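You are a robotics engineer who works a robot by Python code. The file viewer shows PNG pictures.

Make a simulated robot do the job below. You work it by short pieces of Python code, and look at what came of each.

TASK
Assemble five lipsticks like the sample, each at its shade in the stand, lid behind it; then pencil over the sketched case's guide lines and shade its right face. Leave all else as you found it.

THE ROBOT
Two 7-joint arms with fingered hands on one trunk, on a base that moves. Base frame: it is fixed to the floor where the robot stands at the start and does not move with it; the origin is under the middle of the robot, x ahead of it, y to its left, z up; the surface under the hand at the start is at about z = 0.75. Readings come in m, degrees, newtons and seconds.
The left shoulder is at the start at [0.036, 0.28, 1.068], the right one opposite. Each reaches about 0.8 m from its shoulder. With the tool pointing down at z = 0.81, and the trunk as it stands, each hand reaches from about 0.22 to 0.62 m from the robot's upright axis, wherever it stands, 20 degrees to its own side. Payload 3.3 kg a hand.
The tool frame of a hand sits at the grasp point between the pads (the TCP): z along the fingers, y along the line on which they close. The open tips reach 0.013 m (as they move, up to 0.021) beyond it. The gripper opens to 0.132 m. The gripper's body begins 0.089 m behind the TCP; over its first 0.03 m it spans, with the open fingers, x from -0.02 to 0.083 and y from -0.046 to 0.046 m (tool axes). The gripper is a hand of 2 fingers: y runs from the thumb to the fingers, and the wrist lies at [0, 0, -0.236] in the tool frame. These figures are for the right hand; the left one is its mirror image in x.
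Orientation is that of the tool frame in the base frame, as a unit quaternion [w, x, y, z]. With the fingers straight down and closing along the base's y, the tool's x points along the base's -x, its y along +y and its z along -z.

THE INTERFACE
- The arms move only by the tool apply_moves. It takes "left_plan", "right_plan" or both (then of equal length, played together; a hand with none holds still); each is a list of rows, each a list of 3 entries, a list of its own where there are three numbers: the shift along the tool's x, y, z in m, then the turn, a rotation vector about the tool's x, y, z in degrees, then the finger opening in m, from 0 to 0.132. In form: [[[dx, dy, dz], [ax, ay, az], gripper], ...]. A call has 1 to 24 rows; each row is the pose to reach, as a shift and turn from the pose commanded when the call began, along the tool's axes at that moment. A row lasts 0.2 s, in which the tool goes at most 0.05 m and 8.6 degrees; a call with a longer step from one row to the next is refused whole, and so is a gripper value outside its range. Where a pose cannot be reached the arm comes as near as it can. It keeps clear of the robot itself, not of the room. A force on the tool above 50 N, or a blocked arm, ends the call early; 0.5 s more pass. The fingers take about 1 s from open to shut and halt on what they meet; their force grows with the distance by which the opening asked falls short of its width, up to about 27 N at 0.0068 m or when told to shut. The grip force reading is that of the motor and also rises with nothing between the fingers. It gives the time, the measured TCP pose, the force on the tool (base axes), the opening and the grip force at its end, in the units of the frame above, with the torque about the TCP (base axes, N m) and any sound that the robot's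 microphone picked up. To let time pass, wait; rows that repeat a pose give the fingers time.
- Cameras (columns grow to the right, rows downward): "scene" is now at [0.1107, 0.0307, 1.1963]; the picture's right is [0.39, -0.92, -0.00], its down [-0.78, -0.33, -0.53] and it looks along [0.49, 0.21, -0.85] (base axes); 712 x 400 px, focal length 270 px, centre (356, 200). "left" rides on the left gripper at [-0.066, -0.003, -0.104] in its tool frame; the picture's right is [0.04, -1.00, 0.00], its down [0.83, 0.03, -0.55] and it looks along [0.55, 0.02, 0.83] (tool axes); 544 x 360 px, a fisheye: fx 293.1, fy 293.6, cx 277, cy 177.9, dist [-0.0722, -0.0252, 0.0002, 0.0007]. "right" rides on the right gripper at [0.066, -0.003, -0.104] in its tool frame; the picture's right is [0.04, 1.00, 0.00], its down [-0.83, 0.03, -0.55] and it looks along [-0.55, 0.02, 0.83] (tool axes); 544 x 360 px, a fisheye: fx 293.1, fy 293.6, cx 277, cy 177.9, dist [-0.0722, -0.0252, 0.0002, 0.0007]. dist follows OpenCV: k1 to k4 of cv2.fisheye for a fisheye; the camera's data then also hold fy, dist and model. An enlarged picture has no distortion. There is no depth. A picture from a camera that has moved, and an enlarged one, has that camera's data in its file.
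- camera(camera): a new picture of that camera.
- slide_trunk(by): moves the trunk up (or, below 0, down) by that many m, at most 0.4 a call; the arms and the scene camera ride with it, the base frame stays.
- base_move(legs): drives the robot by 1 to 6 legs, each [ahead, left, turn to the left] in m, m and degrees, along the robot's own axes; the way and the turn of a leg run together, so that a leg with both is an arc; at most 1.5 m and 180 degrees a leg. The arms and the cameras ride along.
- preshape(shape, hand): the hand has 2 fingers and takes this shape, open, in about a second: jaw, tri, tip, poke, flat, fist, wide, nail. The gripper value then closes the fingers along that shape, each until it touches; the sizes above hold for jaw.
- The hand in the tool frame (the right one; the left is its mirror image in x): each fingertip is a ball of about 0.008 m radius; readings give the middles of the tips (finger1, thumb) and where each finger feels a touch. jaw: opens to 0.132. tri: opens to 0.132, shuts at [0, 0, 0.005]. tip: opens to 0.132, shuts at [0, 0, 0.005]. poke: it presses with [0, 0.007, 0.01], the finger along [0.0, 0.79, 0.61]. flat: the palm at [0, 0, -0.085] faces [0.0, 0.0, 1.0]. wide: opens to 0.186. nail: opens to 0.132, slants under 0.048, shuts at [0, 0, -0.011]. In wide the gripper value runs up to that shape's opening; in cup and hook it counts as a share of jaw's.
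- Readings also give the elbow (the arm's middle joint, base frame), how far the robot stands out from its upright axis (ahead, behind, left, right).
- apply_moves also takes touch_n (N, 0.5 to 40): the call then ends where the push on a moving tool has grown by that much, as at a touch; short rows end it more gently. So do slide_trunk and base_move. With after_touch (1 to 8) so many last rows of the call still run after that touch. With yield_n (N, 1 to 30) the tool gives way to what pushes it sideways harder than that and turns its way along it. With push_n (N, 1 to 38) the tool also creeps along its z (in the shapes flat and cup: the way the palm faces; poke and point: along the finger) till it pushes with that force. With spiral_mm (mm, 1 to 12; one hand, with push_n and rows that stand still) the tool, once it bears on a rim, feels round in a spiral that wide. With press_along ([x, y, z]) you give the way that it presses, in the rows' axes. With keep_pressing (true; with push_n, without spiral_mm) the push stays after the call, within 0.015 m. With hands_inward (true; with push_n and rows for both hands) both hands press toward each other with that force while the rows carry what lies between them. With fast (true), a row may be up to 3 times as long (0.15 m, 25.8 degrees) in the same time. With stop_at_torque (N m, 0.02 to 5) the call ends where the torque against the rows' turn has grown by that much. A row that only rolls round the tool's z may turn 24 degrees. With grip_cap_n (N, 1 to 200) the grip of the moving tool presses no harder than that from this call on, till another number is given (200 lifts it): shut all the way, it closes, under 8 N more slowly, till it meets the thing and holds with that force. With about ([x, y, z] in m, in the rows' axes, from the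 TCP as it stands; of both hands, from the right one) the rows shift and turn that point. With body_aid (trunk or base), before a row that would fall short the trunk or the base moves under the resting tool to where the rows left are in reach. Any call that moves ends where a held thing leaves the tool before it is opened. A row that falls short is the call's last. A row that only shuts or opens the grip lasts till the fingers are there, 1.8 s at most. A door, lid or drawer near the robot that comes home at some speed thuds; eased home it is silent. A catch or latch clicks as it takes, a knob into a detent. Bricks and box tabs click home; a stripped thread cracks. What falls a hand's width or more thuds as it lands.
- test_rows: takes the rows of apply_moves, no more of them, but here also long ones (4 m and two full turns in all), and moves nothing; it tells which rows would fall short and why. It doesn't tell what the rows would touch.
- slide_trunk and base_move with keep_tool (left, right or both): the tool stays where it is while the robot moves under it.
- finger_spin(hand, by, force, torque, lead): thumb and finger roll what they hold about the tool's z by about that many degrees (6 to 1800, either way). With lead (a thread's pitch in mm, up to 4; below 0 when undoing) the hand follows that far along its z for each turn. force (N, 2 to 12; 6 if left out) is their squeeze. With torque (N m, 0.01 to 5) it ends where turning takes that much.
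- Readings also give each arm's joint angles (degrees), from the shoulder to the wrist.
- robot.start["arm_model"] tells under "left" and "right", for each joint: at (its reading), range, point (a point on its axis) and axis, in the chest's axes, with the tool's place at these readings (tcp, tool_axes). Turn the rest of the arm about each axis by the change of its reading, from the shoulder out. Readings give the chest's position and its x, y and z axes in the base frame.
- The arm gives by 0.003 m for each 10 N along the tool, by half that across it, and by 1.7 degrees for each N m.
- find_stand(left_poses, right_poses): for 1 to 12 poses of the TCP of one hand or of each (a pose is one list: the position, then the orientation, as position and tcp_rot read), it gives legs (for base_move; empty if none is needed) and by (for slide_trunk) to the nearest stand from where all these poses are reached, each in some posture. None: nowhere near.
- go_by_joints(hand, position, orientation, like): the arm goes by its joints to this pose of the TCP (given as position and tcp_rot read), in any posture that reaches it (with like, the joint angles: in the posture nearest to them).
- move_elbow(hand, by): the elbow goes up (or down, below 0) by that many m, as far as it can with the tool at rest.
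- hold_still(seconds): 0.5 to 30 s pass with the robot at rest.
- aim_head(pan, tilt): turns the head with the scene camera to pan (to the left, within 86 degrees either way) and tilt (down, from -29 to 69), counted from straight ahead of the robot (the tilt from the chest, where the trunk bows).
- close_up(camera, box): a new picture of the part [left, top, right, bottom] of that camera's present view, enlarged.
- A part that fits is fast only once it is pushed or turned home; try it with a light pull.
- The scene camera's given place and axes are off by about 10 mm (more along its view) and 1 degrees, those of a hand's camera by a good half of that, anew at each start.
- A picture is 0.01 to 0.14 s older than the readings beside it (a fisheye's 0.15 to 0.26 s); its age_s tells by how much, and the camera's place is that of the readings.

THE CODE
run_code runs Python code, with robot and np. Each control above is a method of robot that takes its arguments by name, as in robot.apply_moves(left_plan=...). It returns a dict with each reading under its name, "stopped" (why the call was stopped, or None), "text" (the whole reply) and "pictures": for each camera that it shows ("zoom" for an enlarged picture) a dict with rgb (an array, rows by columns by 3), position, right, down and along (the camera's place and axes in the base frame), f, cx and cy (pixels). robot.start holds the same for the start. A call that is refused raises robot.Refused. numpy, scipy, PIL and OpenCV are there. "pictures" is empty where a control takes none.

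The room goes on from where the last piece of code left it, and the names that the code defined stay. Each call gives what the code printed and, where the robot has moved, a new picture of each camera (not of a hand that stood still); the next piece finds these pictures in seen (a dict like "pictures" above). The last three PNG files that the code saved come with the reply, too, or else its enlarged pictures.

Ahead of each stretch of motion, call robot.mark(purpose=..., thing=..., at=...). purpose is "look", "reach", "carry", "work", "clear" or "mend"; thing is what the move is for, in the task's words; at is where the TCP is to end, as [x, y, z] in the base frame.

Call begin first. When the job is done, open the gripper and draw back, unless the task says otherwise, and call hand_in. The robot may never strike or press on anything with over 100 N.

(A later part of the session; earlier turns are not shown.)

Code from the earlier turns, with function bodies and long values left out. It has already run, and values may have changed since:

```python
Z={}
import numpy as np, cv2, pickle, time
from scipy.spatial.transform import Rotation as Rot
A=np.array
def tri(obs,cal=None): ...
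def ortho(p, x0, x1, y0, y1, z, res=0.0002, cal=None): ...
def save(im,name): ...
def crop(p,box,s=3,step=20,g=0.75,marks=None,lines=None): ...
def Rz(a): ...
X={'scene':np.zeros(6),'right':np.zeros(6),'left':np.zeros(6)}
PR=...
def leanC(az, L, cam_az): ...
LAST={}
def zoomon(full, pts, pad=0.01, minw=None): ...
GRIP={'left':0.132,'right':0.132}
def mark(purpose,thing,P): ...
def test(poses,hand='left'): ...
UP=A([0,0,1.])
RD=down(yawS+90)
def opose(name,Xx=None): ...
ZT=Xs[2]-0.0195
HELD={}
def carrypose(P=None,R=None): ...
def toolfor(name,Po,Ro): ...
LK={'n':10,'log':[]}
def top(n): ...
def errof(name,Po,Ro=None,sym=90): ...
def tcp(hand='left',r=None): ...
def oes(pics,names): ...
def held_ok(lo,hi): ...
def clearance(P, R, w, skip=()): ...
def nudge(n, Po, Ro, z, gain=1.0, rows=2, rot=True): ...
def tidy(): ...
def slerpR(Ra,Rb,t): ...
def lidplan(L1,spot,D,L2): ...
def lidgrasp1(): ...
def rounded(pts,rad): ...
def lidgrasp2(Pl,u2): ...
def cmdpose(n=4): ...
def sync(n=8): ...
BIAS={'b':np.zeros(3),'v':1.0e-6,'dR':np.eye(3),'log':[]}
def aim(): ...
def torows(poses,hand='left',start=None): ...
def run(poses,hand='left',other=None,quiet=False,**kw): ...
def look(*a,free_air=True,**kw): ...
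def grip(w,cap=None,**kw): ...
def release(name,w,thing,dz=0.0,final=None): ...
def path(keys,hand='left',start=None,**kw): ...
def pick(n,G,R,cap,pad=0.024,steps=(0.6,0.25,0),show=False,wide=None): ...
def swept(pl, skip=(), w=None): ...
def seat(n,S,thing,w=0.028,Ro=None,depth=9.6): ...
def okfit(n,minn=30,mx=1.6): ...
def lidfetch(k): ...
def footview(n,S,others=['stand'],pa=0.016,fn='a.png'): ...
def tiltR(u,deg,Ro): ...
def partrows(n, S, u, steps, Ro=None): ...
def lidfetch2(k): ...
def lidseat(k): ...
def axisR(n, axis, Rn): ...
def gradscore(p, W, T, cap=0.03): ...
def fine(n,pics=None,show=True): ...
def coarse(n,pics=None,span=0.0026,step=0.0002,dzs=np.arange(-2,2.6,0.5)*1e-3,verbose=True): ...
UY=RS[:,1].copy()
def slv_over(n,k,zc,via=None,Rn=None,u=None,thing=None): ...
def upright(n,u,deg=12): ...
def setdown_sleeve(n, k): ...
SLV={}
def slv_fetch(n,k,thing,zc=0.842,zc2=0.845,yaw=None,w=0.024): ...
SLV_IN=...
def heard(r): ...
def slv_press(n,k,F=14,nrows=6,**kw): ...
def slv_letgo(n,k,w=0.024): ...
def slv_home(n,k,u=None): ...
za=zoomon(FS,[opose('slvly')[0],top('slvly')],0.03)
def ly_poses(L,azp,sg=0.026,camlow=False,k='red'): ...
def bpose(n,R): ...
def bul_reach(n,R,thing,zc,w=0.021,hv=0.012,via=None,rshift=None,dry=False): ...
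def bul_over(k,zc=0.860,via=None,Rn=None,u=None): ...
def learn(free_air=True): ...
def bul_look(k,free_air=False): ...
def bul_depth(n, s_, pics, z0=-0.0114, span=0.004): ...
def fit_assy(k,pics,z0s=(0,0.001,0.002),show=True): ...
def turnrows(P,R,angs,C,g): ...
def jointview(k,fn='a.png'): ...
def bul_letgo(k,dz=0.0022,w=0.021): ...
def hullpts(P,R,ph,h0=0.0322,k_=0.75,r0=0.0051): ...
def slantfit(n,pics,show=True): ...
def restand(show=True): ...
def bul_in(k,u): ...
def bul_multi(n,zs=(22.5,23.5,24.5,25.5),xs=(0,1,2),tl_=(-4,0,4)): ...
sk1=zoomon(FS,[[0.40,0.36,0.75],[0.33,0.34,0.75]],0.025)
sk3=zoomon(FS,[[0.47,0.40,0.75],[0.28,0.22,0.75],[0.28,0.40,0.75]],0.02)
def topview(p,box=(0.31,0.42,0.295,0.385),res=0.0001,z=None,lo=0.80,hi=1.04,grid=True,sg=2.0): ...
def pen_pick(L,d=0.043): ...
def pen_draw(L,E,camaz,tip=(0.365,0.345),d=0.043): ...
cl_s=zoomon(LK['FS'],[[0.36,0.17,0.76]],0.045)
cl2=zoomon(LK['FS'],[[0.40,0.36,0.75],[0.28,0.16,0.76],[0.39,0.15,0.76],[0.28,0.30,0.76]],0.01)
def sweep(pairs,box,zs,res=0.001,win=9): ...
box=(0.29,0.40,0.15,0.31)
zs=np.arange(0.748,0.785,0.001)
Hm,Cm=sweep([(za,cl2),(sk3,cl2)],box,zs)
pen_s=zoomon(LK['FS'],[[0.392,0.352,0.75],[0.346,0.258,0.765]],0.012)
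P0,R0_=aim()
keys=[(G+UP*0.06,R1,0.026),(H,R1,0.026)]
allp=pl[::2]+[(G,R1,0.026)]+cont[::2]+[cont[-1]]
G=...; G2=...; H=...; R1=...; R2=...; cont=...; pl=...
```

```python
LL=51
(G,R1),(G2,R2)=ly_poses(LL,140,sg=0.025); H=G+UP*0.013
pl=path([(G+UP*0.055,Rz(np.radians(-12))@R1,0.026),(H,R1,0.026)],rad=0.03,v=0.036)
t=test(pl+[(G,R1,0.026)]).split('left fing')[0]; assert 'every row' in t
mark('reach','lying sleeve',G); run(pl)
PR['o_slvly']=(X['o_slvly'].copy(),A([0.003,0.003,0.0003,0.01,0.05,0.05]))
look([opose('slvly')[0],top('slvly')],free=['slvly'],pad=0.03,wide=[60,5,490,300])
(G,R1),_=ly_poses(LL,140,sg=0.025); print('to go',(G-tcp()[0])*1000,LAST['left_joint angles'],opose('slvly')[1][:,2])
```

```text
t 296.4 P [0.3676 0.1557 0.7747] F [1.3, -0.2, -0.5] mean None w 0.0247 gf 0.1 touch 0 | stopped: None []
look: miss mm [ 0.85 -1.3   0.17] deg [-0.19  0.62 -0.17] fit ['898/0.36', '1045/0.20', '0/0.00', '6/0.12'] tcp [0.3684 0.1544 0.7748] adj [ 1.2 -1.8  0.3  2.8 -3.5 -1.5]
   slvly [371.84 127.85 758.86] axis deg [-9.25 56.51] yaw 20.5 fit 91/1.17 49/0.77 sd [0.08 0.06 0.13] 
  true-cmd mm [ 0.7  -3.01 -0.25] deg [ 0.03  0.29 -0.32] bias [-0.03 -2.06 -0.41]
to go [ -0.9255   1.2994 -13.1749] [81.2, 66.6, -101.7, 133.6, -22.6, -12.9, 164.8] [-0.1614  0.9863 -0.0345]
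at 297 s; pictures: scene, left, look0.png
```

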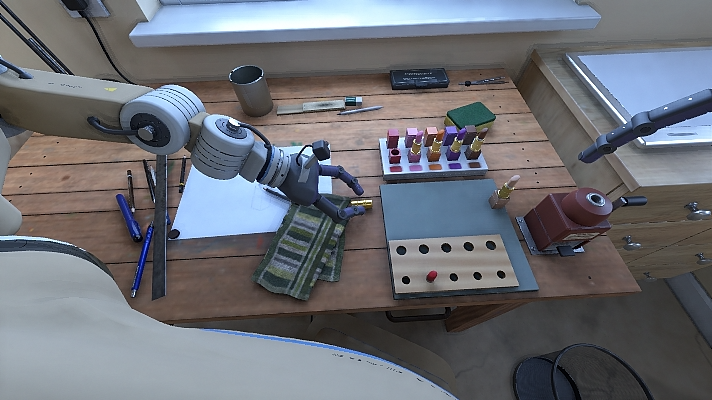

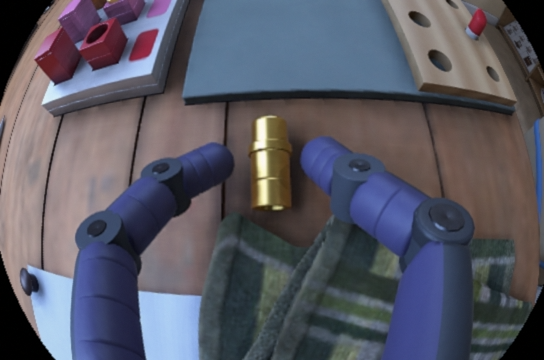

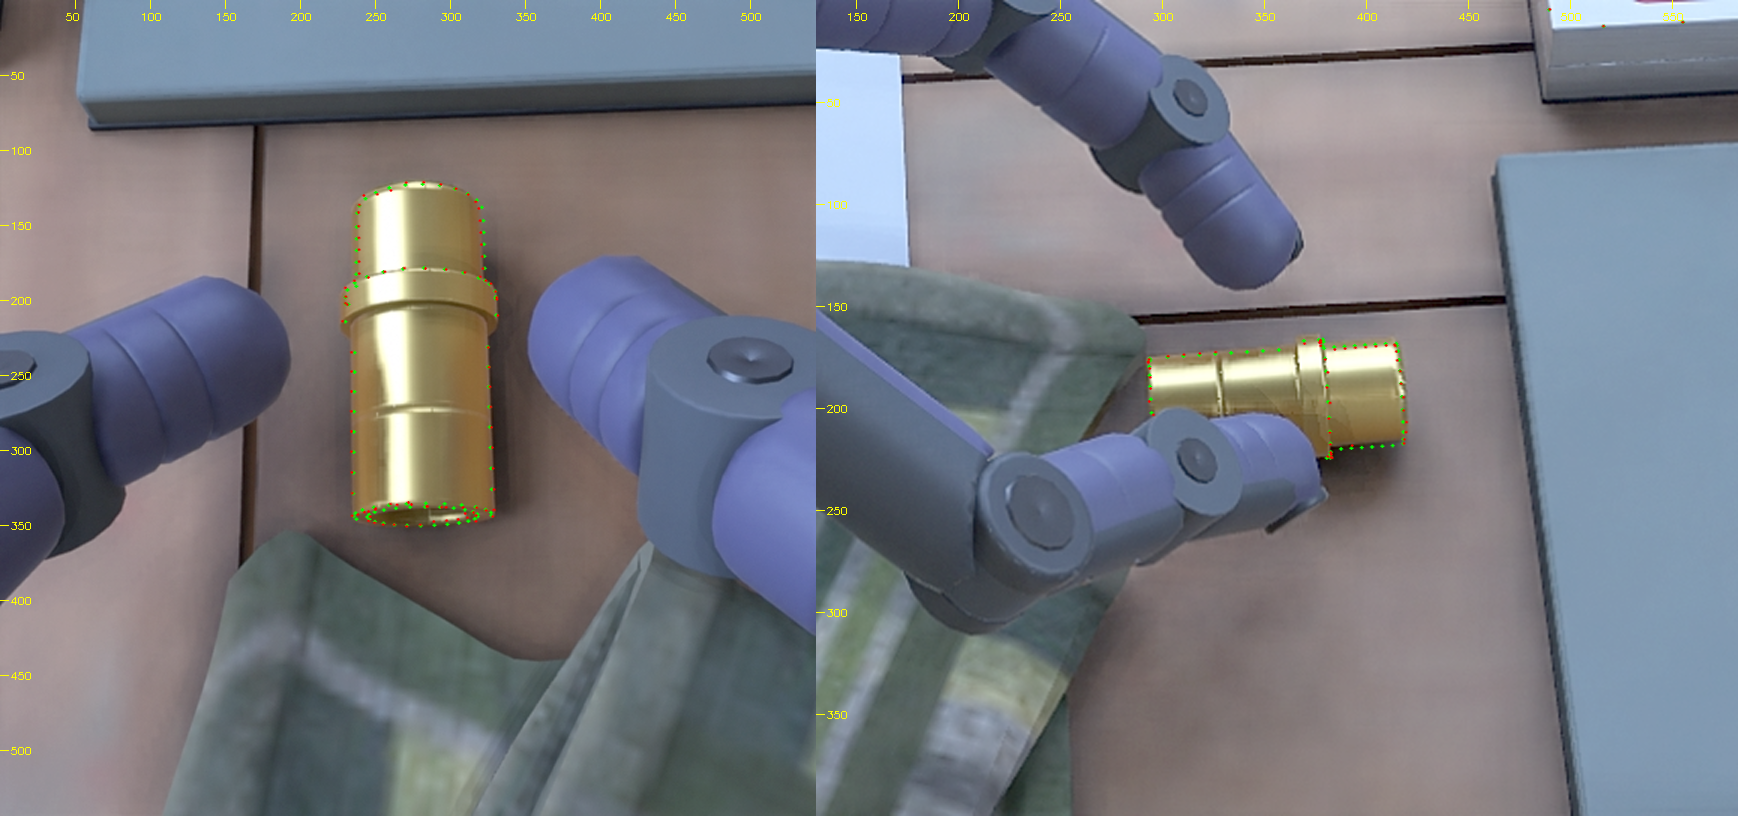

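```python
BIAS['b']=A([0.45,-2.6,-0.35])*1e-3; BIAS['m']=A([0.3,-2.2,-0.4])*1e-3
n='slvly'; G=G-UP*0.0003; P0,R0_=aim(); g=GRIP['left']
r=run([(G+UP*z,R1,g) for z in (0.008,0.0035,0.001,0)],touch_n=2.5)
print((aim()[0]-G)*1000)
Pb,Rb=opose(n); Pg,Rg=aim(); r=grip(0.0,cap=20); HELD.clear(); HELD[n]=(Rg.T@(Pb-Pg),Rg.T@Rb)
look([top(n),opose(n)[0]],pad=0.024,wait=False,wide=[60,5,490,300],free_air=False); print(LAST['left_touch'],opose(n)[1][:,2])
```

```text
t 298.6 P [0.3683 0.1549 0.7631] F [-0.1, -1.2, 1.7] mean None w 0.0257 gf 0.1 touch 2 | stopped: stopped in row 4 (left hand): the force on the tool changed by as much as was asked; the commanded pose now lies on the row's line, as far along as the tool got []
[ 0.813  -0.7851  1.6829]
t 299.3 P [0.3683 0.1549 0.7631] F [-1.3, -1.6, 3.8] mean [-0.66, -0.05, 2.15] w 0.0101 gf 7.4 touch 2 | stopped: None []
look: miss mm [-1.13  0.61 -0.65] deg [-0.21  0.3   0.1 ] fit ['754/0.35', '1035/0.20', '0/0.00', '6/0.07'] tcp [0.3672 0.1555 0.7624] adj [ 2.5 -1.2 -1.3  3.3 -3.9 -0.4]
   slvly [371.35 127.67 758.82] axis deg [-9.88 56.33] yaw 40.4 fit 74/1.03 50/0.31 sd [0.1  0.06 0.18] ('in hand', array([-14.88,  -0.4 ,  24.18]))
  true-cmd mm [-0.68 -1.99 -1.  ] deg [-0.11  0.34 -0.15] bias [ 0.45 -2.6  -0.35]
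[[-0.0001, 0.0082, 0.0061], [0.0027, -0.0129, 0.0113]] [-0.1724  0.9831 -0.0608]
at 299 s; pictures: scene, left, look1.png
```

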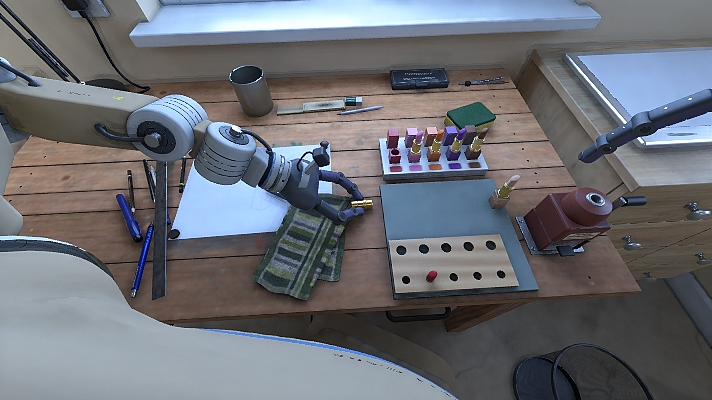

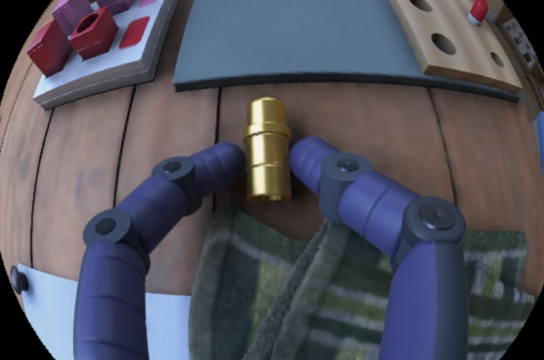

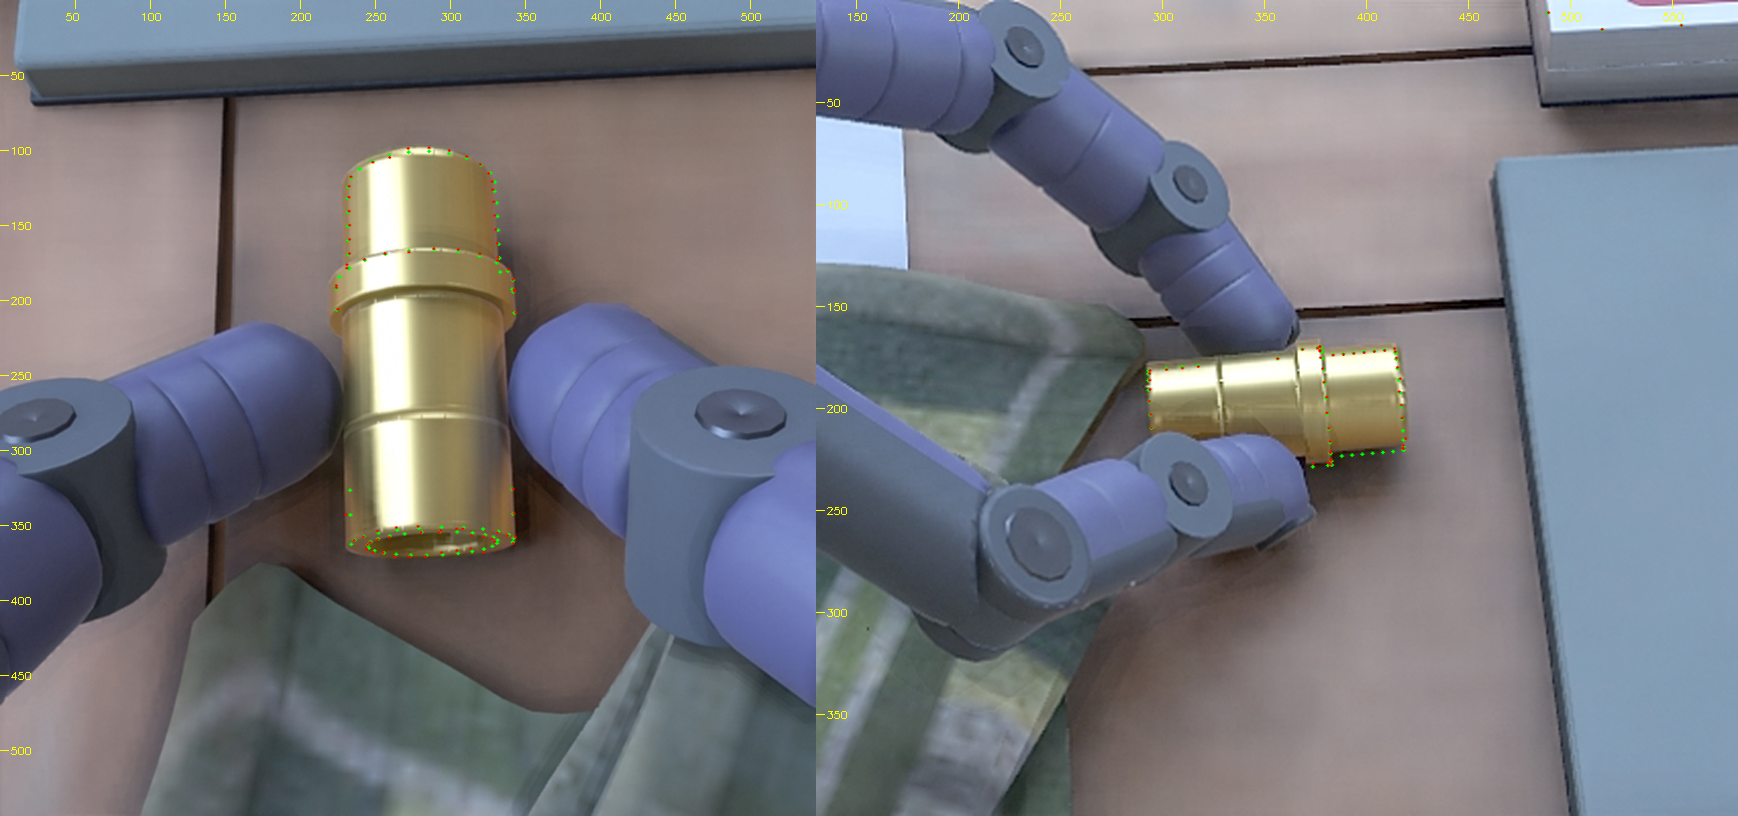

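```python
look([top(n),opose(n)[0]],pad=0.024,wait=True,wide=[60,5,490,300],free_air=False); print(LAST['left_touch'],LAST['left_fingertips'],LAST['left_gripper_force'],LAST['left_gripper_width'],LAST['left_mean force'],opose(n)[1][:,2])
t_,Q_=HELD[n]; C=A(LAST['left_fingertips']).mean(0); d=C-t_; print('grip at',d@Q_[:,2]*1000,'off axis',(d-(d@Q_[:,2])*Q_[:,2])*1000)
```

```text
look: miss mm [ 0.46  0.05 -0.33] deg [ 0.02 -0.03  0.06] fit ['743/0.36', '1042/0.21', '0/0.00', '4/0.06'] tcp [0.3676 0.1556 0.7621] adj [ 0.4 -1.6 -1.   0.8 -2.7  1.2]
   slvly [371.6  128.83 759.56] axis deg [-9.15 56.51] yaw 21.4 fit 73/0.95 62/0.53 sd [0.09 0.06 0.17] ('in hand', array([-15.02,  -0.46,  22.63]))
  true-cmd mm [-0.23 -1.93 -1.33] deg [-0.09  0.31 -0.09] bias [ 0.45 -2.6  -0.35]
[[-0.0001, 0.009, 0.0049], [0.0002, -0.0075, 0.0044]] [[0.0004, 0.0138, 0.0053], [-0.0002, -0.0134, 0.0038]] 9.1 0.0127 [-0.56, -0.31, 1.41] [-0.1597  0.9863 -0.0425]
grip at 23.56226707224167 off axis [-0.432   0.5467 -0.376 ]
at 300 s; pictures: scene, look2.png
```

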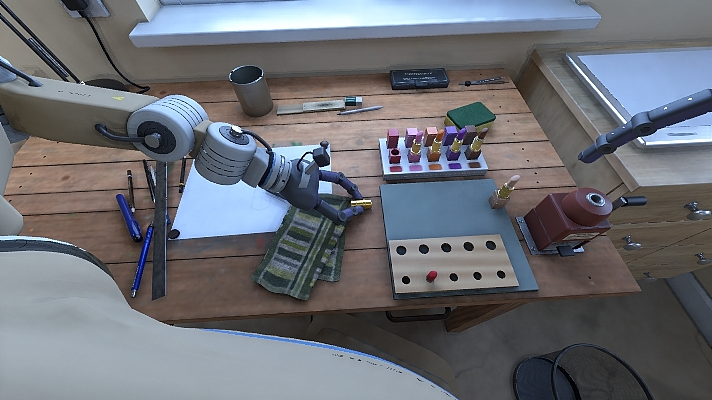

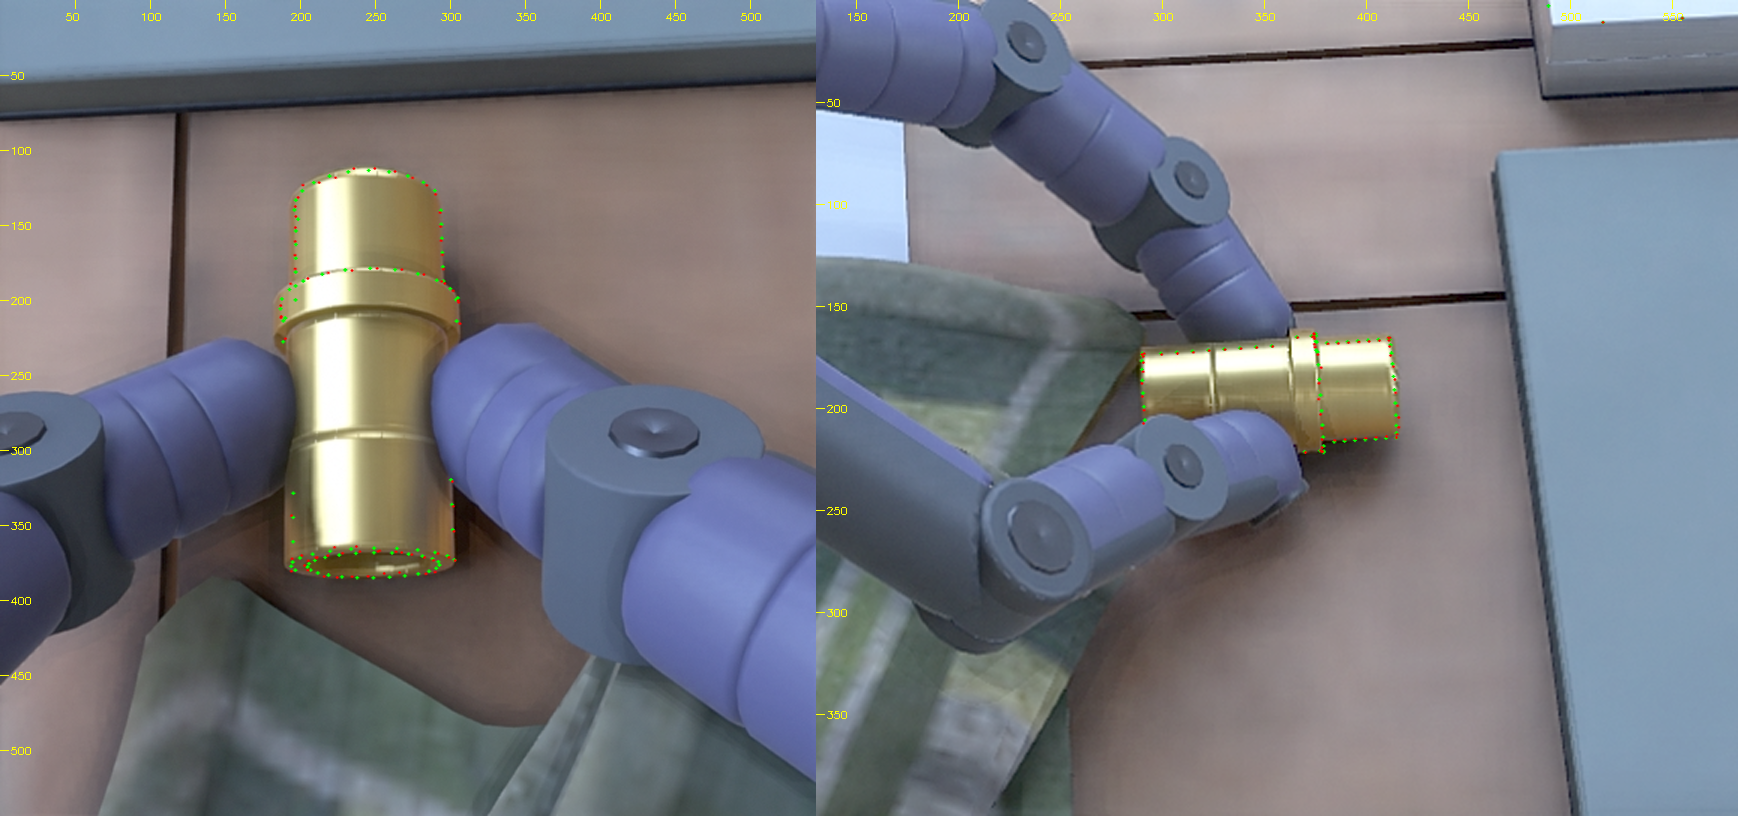

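```python
n='slvly'; M=top('case_red'); U320=A([np.cos(np.radians(320)),np.sin(np.radians(320)),0])
Ro=axisR(n,UP,leanC(140,39,140)); Pp=M-U320*0.0022+UP*0.005; Rp=tiltR(U320,12,Ro); P1,Rr=toolfor(n,Pp,Rp); P0,R0_=aim()
keys=[(P0+UP*0.022,R0_,None),(P0+A([0.02,-0.008,0.062]),slerpR(R0_,Rr,0.25),None),(P1+A([-0.02,0.01,0.03]),slerpR(R0_,Rr,0.9),None),(P1+UP*0.014,Rr,None),(P1,Rr,None)]
print(swept(path(keys,rad=0.02,v=0.008,w=3))); pl=path(keys,rad=0.02,v=0.03); t=test(pl).split('left fing')[0]; print(len(pl),t)
Pf,Rf=toolfor(n,M-UP*0.0116,Ro); print(swept([(Pf,Rf,0.024),(Pf-UP*0.002,Rf,0.014)],skip=['case_red']), clearance(Pf,Rf,0.024,[n]))
```

```text
[('case_red', 'part', 3.4, 56), ('table', 'part', 3.7, 0), ('slvfar', 'finger', 14.4, 56), ('lid_red', 'finger', 16.3, 56), ('bul_pink', 'finger', 16.5, 56), ('case_pink', 'part', 22.6, 56)]
22 every row is in reach

[('stand', 'part', 8.5, 1), ('lid_red', 'finger', 9.4, 0), ('case_pink', 'finger', 13.4, 0), ('slvfar', 'finger', 15.3, 0), ('bul_pink', 'finger', 17.7, 0), ('table', 'part', 28.1, 1)] [('case_red', 4.2), ('lid_red', 9.4), ('case_pink', 13.4)]
at 300 s; pictures: scene
```

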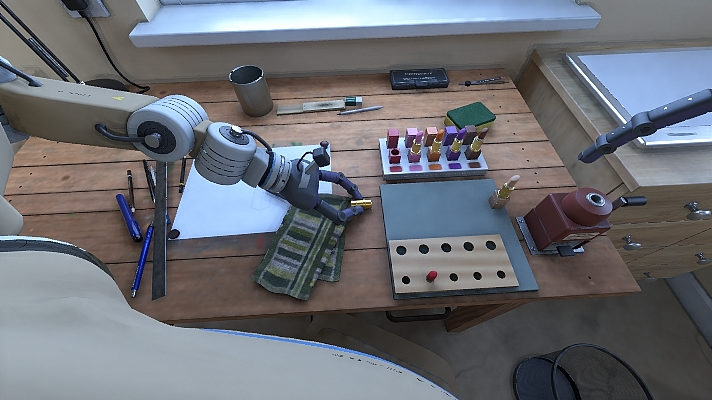

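```python
mark('carry','lying sleeve into the red case',Pf); run(pl); carrypose(); X[LK['al']]=np.zeros(6)
look([top(n),M],free=['case_red'],pad=0.02,show=False,rngs=(3,2,1.5,1.5)); coarse(n,dzs=np.arange(-1.5,1.6,0.5)*1e-3,span=0.002); fine(n); M=top('case_red'); errof(n,M-U320*0.0022+UP*0.005); print(LAST['left_joint angles'])
```

```text
t 304.7 P [0.4778 0.0913 0.8235] F [0.1, 0.4, 0.4] mean None w 0.012 gf 9.1 touch 2 | stopped: None []
look: miss mm [-0.91  0.04 -2.15] deg [-0.09 -0.63  0.22] fit ['252/0.44', '917/0.21', '172/0.70', '414/0.36'] tcp [0.4769 0.0914 0.8214] adj [-1.5 -2.2 -1.4 -0.5 -6.9 -2.5]
   case_red [478.11  91.46 759.72] axis deg [ 0.06 -0.06] yaw 9.5 fit 34/1.17 42/0.43 sd [0.1  0.07 0.1 ] 
   slvly [475.13  92.84 794.16] axis deg [ 9.18 -7.72] yaw 151.3 fit 79/0.74 33/0.43 sd [0.11 0.08 0.11] ('in hand', array([-15.57,   0.03,  22.47]))
  true-cmd mm [-0.46 -2.56 -2.5 ] deg [ 0.01 -0.59 -0.03] bias [-0.08 -2.38 -1.45]
  coarse dz 0.0 top [ 0.8 -0.6 -0.2] foot [-0. -0.  0.] [np.float64(73.4), np.float64(87.3), np.float64(94.7), np.float64(98.0), np.float64(93.9), np.float64(75.4), np.float64(71.8)]
  fine slvly [475.1   92.86 794.11] axis deg [ 9.5  -7.85] ['79/85 0.84', '34/37 0.38'] ('in hand', array([-15.62,   0.04,  22.49]))
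  to go (stand axes) mm [ 1.33 -0.25  2.3 ] tilt [ 9.5  -7.85] 
[115.1, 21.6, -109.5, 111.0, -59.4, -13.2, 64.3]
at 305 s; pictures: scene, left, look0.png
```

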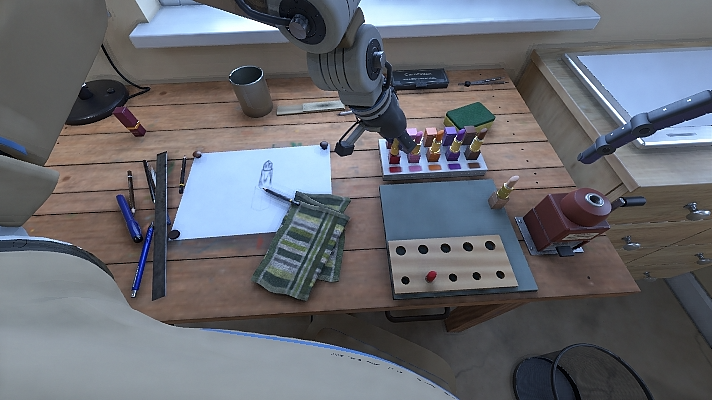

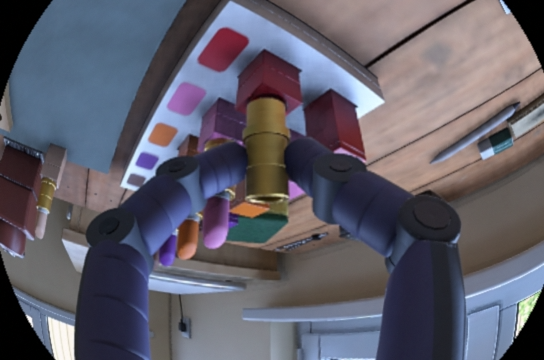

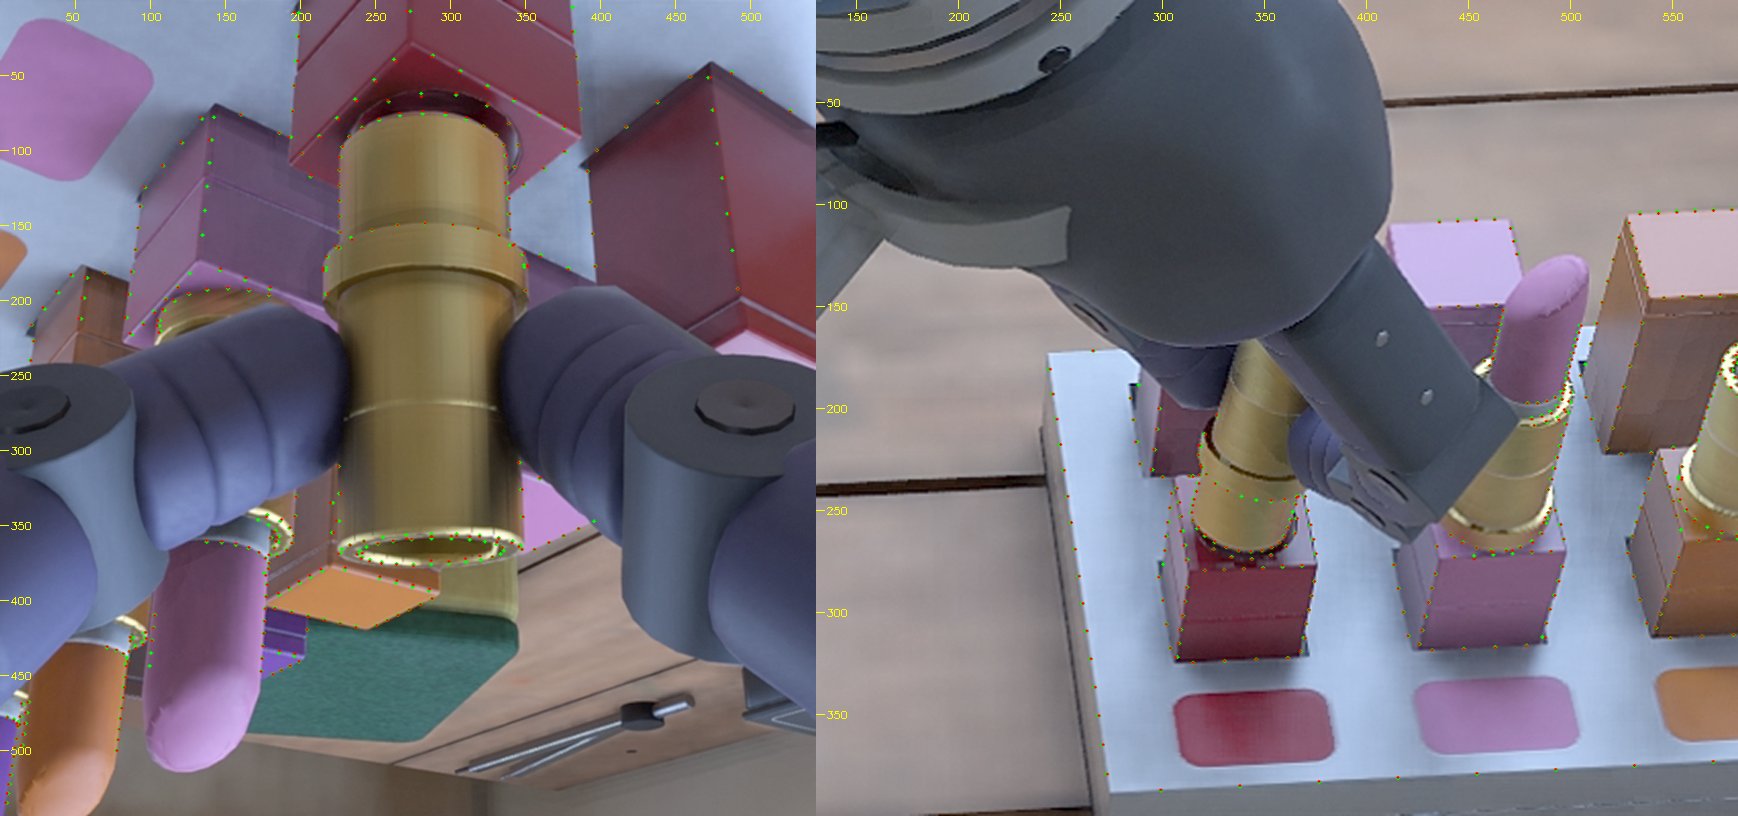

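```python
BIAS['b']=A([-0.35,-2.45,-2.1])*1e-3
n='slvly'; Ro=upright(n,U320); M=top('case_red')
rows=[(-2.1,2.5,12)]+SLV_IN[1:]
r=run(partrows(n,M,U320,rows,Ro),touch_n=5); carrypose(); z=(opose(n)[0]-M)[2]; print('  foot %.2f'%(z*1000))
if z<-0.0045:
    ok=slv_press(n,'red',press_along=[float(v) for v in aim()[1].T@-UP]); print(ok,LAST['left_touch'])
```

```text
t 307.7 P [0.4754 0.0937 0.812 ] F [0.2, -0.1, 1.0] mean None w 0.0126 gf 20.2 touch 2 | stopped: None []
  foot -6.60
t 309.1 P [0.4748 0.0949 0.8004] F [0.3, -0.6, 10.4] mean [0.12, -0.09, 6.49] w 0.0127 gf 19.9 touch 2 | stopped: None ['heard: snap']
  sank [ -0.63   1.23 -11.59] ['heard: snap']
True [[0.0002, 0.0091, 0.0037], [-0.0001, -0.0078, 0.0041]]
at 309 s; pictures: scene, left
```

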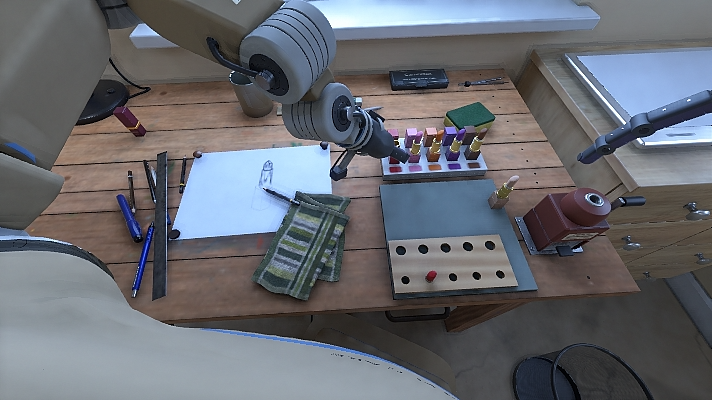

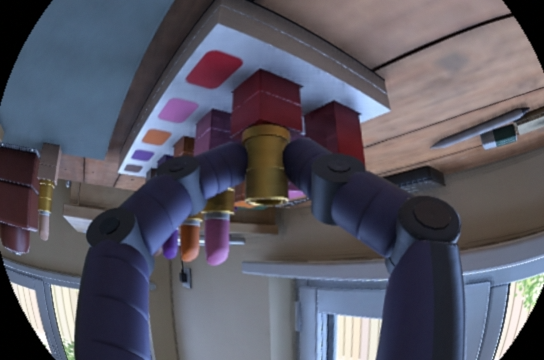

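```python
P,R=aim(); P1=toolfor(n,M-UP*0.012,R@HELD[n][1])[0]; print((P1-P)*1000); g=GRIP['left']
mark('clear','sleeve in the red case',P1)
run([(P+(P1-P)*0.6,R,g),(P1,R,g),(P1,R,0.025)]); carrypose(); HELD.clear(); setdown_sleeve(n,'red')
HB=0.0225; BIAS['b']=A([-0.3,-2.0,-1.0])*1e-3
G,_=bpose('bul_red',RD); P0,R0_=aim(); H=G+UP*0.012
keys=[(P0-R0_[:,2]*0.035,R0_,None),(G+A([0.02,0.005,0.05]),RD,0.021),(G+UP*0.03,RD,0.021),(H,RD,0.021)]
sw=swept(path(keys,rad=0.025,v=0.01,w=3)); pl=path(keys,rad=0.025,v=0.036); t=test(pl+[(G,RD,0.021)]).split('left fing')[0]; print(sw,len(pl),t)
assert sw[0][2]>1 and 'every row' in t
mark('reach','red bullet',G); run(pl); X[LK['al']]=np.zeros(6)
look([top('bul_red'),opose('bul_red')[0]],free=['bul_red'],pad=0.018); tidy(); G,R=bpose('bul_red',RD); print('  to go',(tcp()[1].T@(G-tcp()[0])*1000).round(2),LAST['left_joint angles'])
```

```text
[ 0.6378 -1.226   6.1917]
t 310.3 P [0.4754 0.0937 0.8066] F [0.0, 0.1, -0.2] mean None w 0.0258 gf 0.0 touch 0 | stopped: None []
[('slvly', 'finger', 2.8, 0), ('bul_red', 'finger', 3.5, 32), ('case_red', 'finger', 7.4, 0), ('lid_red', 'finger', 10.6, 0), ('case_pink', 'finger', 16.7, 0), ('rack', 'finger', 16.9, 32)] 12 every row is in reach

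t 314.1 P [0.2382 0.0253 0.7963] F [0.5, -0.7, 0.2] mean None w 0.0197 gf 0.0 touch 0 | stopped: None []
look: miss mm [ 0.04 -0.6   0.02] deg [ 0.25  0.33 -0.05] fit ['160/0.26', '544/0.22', '18/0.47', '34/0.31'] tcp [0.2383 0.0247 0.7963] adj [-0.8 -1.8 -0.9  1.   1.9 -1.6]
   bul_red [238.5   25.34 757.42] axis deg [0.01 0.02] yaw 0.3 fit 36/1.03 25/0.40 sd [0.05 0.08 0.15] 
  true-cmd mm [-0.26 -2.6  -0.98] deg [ 0.3  -0.   -0.17] bias [-0.04 -2.43 -0.85]
   case_pink [485.08  51.75 759.75] axis [ 0.03 -0.02] yaw 10.3 n 33 med 0.21 sd [0.16 0.07 0.1 ]
   case_purple [498.83 -26.76 759.91] axis [ 0.03 -0.04] yaw 5.2 n 23 med 0.27 sd [0.18 0.08 0.1 ]
   bul_orange [492.51  12.2  807.88] axis [-0.01 -0.01] yaw -0.0 n 23 med 0.38 sd [0.17 0.08 0.1 ]
   case_red [478.16  91.42 759.82] axis [ 0.01 -0.01] yaw 9.4 n 35 med 0.36 sd [0.16 0.06 0.1 ]
   slvly [477.61  91.59 779.81] axis [-0.01  0.07] yaw 0.0 n 82 med 0.37 sd [0.14 0.07 0.1 ]
  to go [-0.6  -0.19 12.21] [116.7, -14.6, -99.1, 102.7, -70.6, 17.8, 54.1]
at 315 s; pictures: scene, left, look1.png
```

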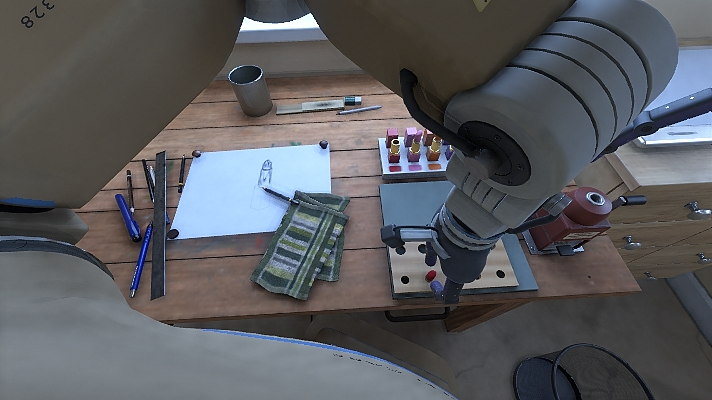

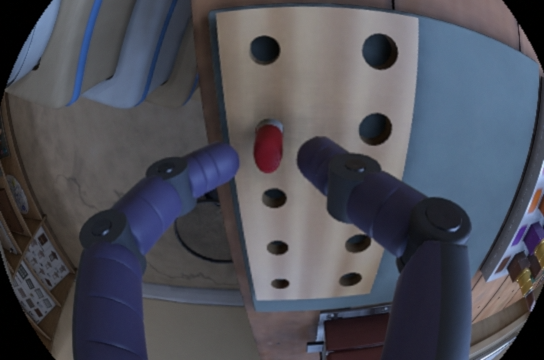

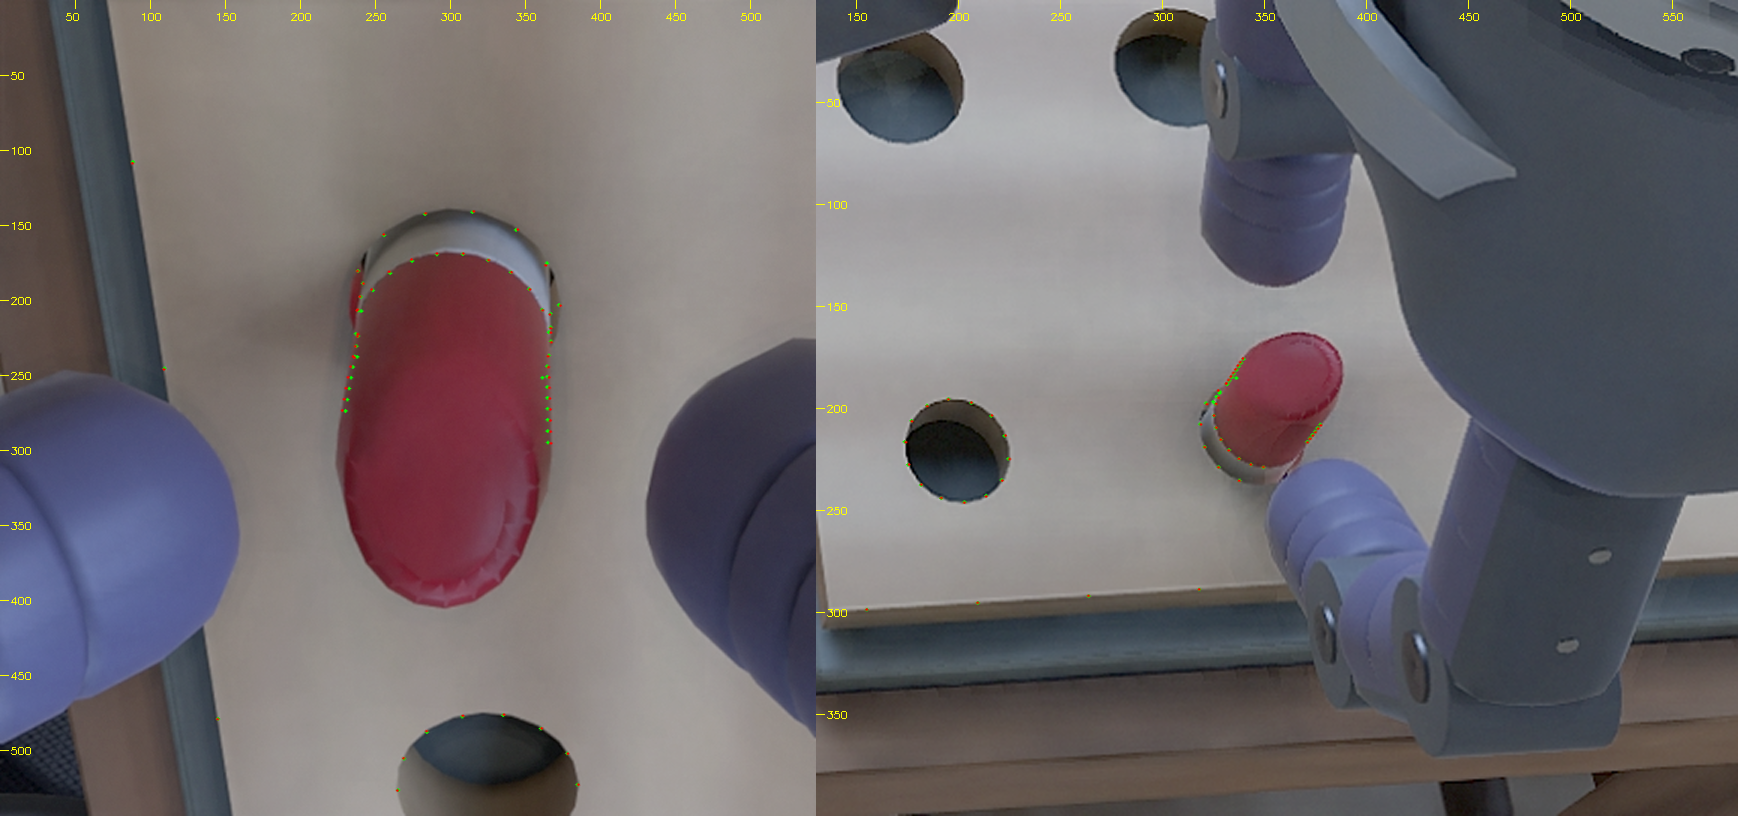

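```python
pick('bul_red',G,R,5,pad=0.018); print(LAST['left_touch']); assert held_ok(0.008,0.013)
n='bul_red'; AB=13; M=top(SLV['red']); Ro=axisR(n,UP,RD); Pp=M-UY*0.0019+UP*0.005; P1,R1=toolfor(n,Pp,tiltR(UY,AB,Ro)); P0,R0_=aim()
keys=[(P0+UP*0.035,R0_,None),(P1+A([-0.05,-0.01,0.014]),R1,None),(P1+UP*0.012,R1,None),(P1,R1,None)]; rad=[(0.02,0.04),0.04,(0.025,0.01)]
sw=swept(path(keys,rad=rad,v=0.008,w=3),skip=['rack']); pl=path(keys,rad=rad,v=0.03); t=test(pl).split('left fing')[0]; print(sw,len(pl),t); assert sw[0][2]>1 and 'every row' in t
mark('carry','red bullet into its sleeve',toolfor(n,M-UP*0.011,Ro)[0]); run(pl); carrypose()
look([top(n),M],free=[SLV['red']],pad=0.016,show=False,rngs=(3,2,1.5,1.5)); bul_multi(n,zs=(24,25,26,27),xs=(-1,0,1),tl_=(-3,2)); errof(n,top(SLV['red'])-UY*0.0019+UP*0.005)
```

```text
t 316.6 P [0.2383 0.0254 0.7841] F [-0.3, -0.1, -0.2] mean None w 0.0065 gf 5.2 touch 2 | stopped: None []
look: miss mm [-0.18  0.76  0.54] deg [-0.04 -0.17 -0.05] fit ['161/0.34', '450/0.27', '18/0.71', '28/0.39'] tcp [0.2381 0.0262 0.7847] adj [-0.9 -0.9  0.   4.1  3.3 -2.8]
   bul_red [238.66  24.58 757.83] axis deg [-0.26  1.71] yaw 0.1 fit 8/0.14 19/0.34 sd [0.3  0.25 0.32] ('in hand', array([ 1.63, -0.2 , 26.84]))
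  true-cmd mm [-0.22 -1.67 -0.31] deg [ 0.16 -0.31 -0.2 ] bias [-0.05 -1.99 -0.53]
[[0.0007, 0.0067, 0.0047], [0.0016, -0.006, 0.0051]]
[('slvly', 'part', 3.8, 37), ('table', 'part', 10.1, 0), ('slvfar', 'part', 26.5, 37), ('bul_pink', 'part', 28.2, 35), ('case_red', 'part', 30.9, 37), ('lid_red', 'part', 33.2, 37)] 12 every row is in reach

t 320.2 P [0.4765 0.0965 0.8496] F [0.1, 0.6, -0.2] mean None w 0.0061 gf 4.8 touch 2 | stopped: None []
look: miss mm [ 1.37 -1.52 -0.18] deg [-0.08 -0.19 -0.01] fit ['568/0.33', '992/0.20', '65/0.79', '516/0.37'] tcp [0.4778 0.095  0.8494] adj [-2.  -2.  -0.4  0.9 -2.5 -4.5]
   slvly [477.69  91.61 779.79] axis deg [-0.03  0.17] yaw -3.4 fit 44/1.45 62/0.54 sd [0.08 0.07 0.09] 
   bul_red [479.28  88.7  823.79] axis deg [-2.72 10.49] yaw 0.4 fit 24/0.13 5/0.49 sd [0.07 0.13 0.16] ('in hand', array([ 1.2 , -0.19, 26.41]))
  true-cmd mm [ 1.31 -3.51 -0.72] deg [ 0.09 -0.43 -0.19] bias [ 0.69 -2.86 -0.7 ]
  fine bul_red [479.28  88.77 823.83] axis deg [-2.7  10.47] ['23/23 0.17', '5/5 0.43'] ('in hand', array([ 1.14, -0.19, 26.36]))
  score 28.20145271006666
  to go (stand axes) mm [-1.08  1.29 -0.22] tilt [-2.7  10.47]
at 321 s; pictures: scene, left, look0.png
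```

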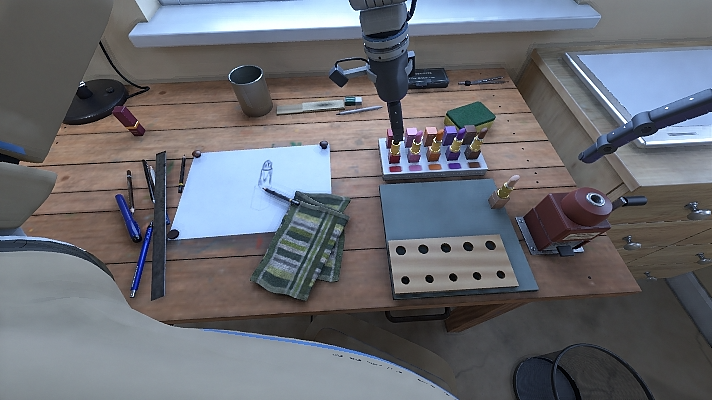

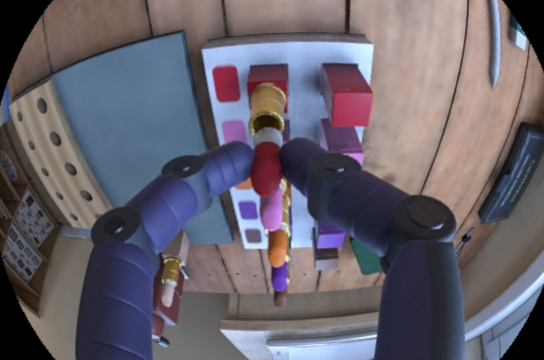

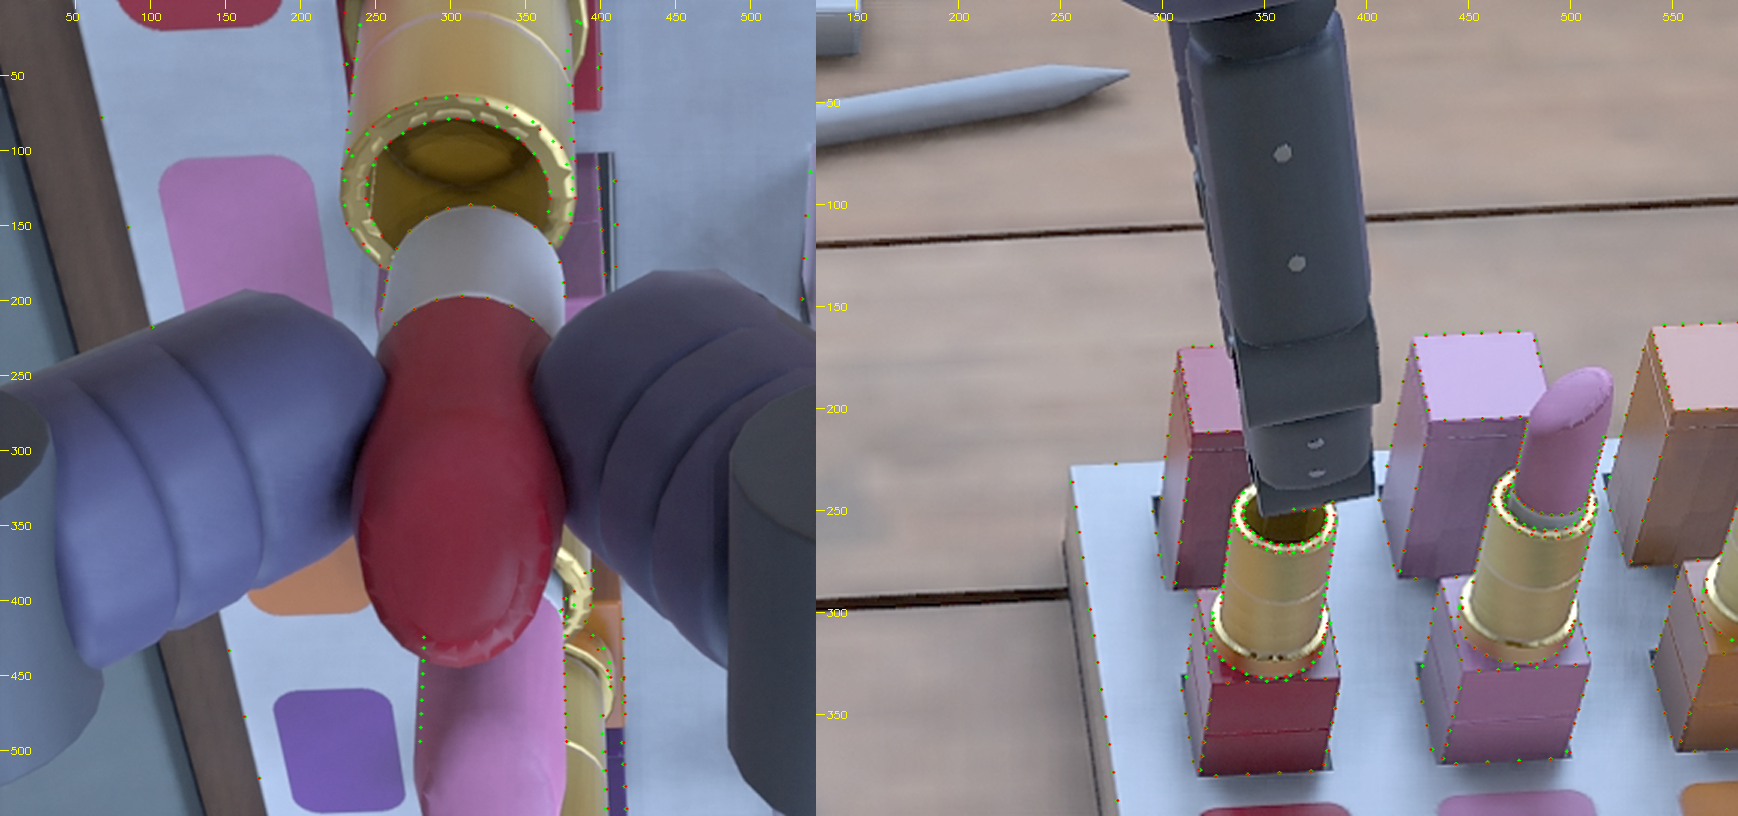

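```python
BIAS['b']=A([0.85,-3.05,-0.7])*1e-3
ok=bul_in('red',UY); print(ok)
```

```text
t 323.9 P [0.4775 0.0931 0.8332] F [0.4, -0.2, 0.2] mean None w 0.0061 gf 4.7 touch 2 | stopped: None []
  foot -11.800000000000033 []
t 325.0 P [0.4775 0.0931 0.8332] F [-0.1, 0.0, -0.2] mean [0.08, -0.05, 0.63] w 0.0201 gf 0.0 touch 0 | stopped: None []
True
at 325 s; pictures: scene, left
```

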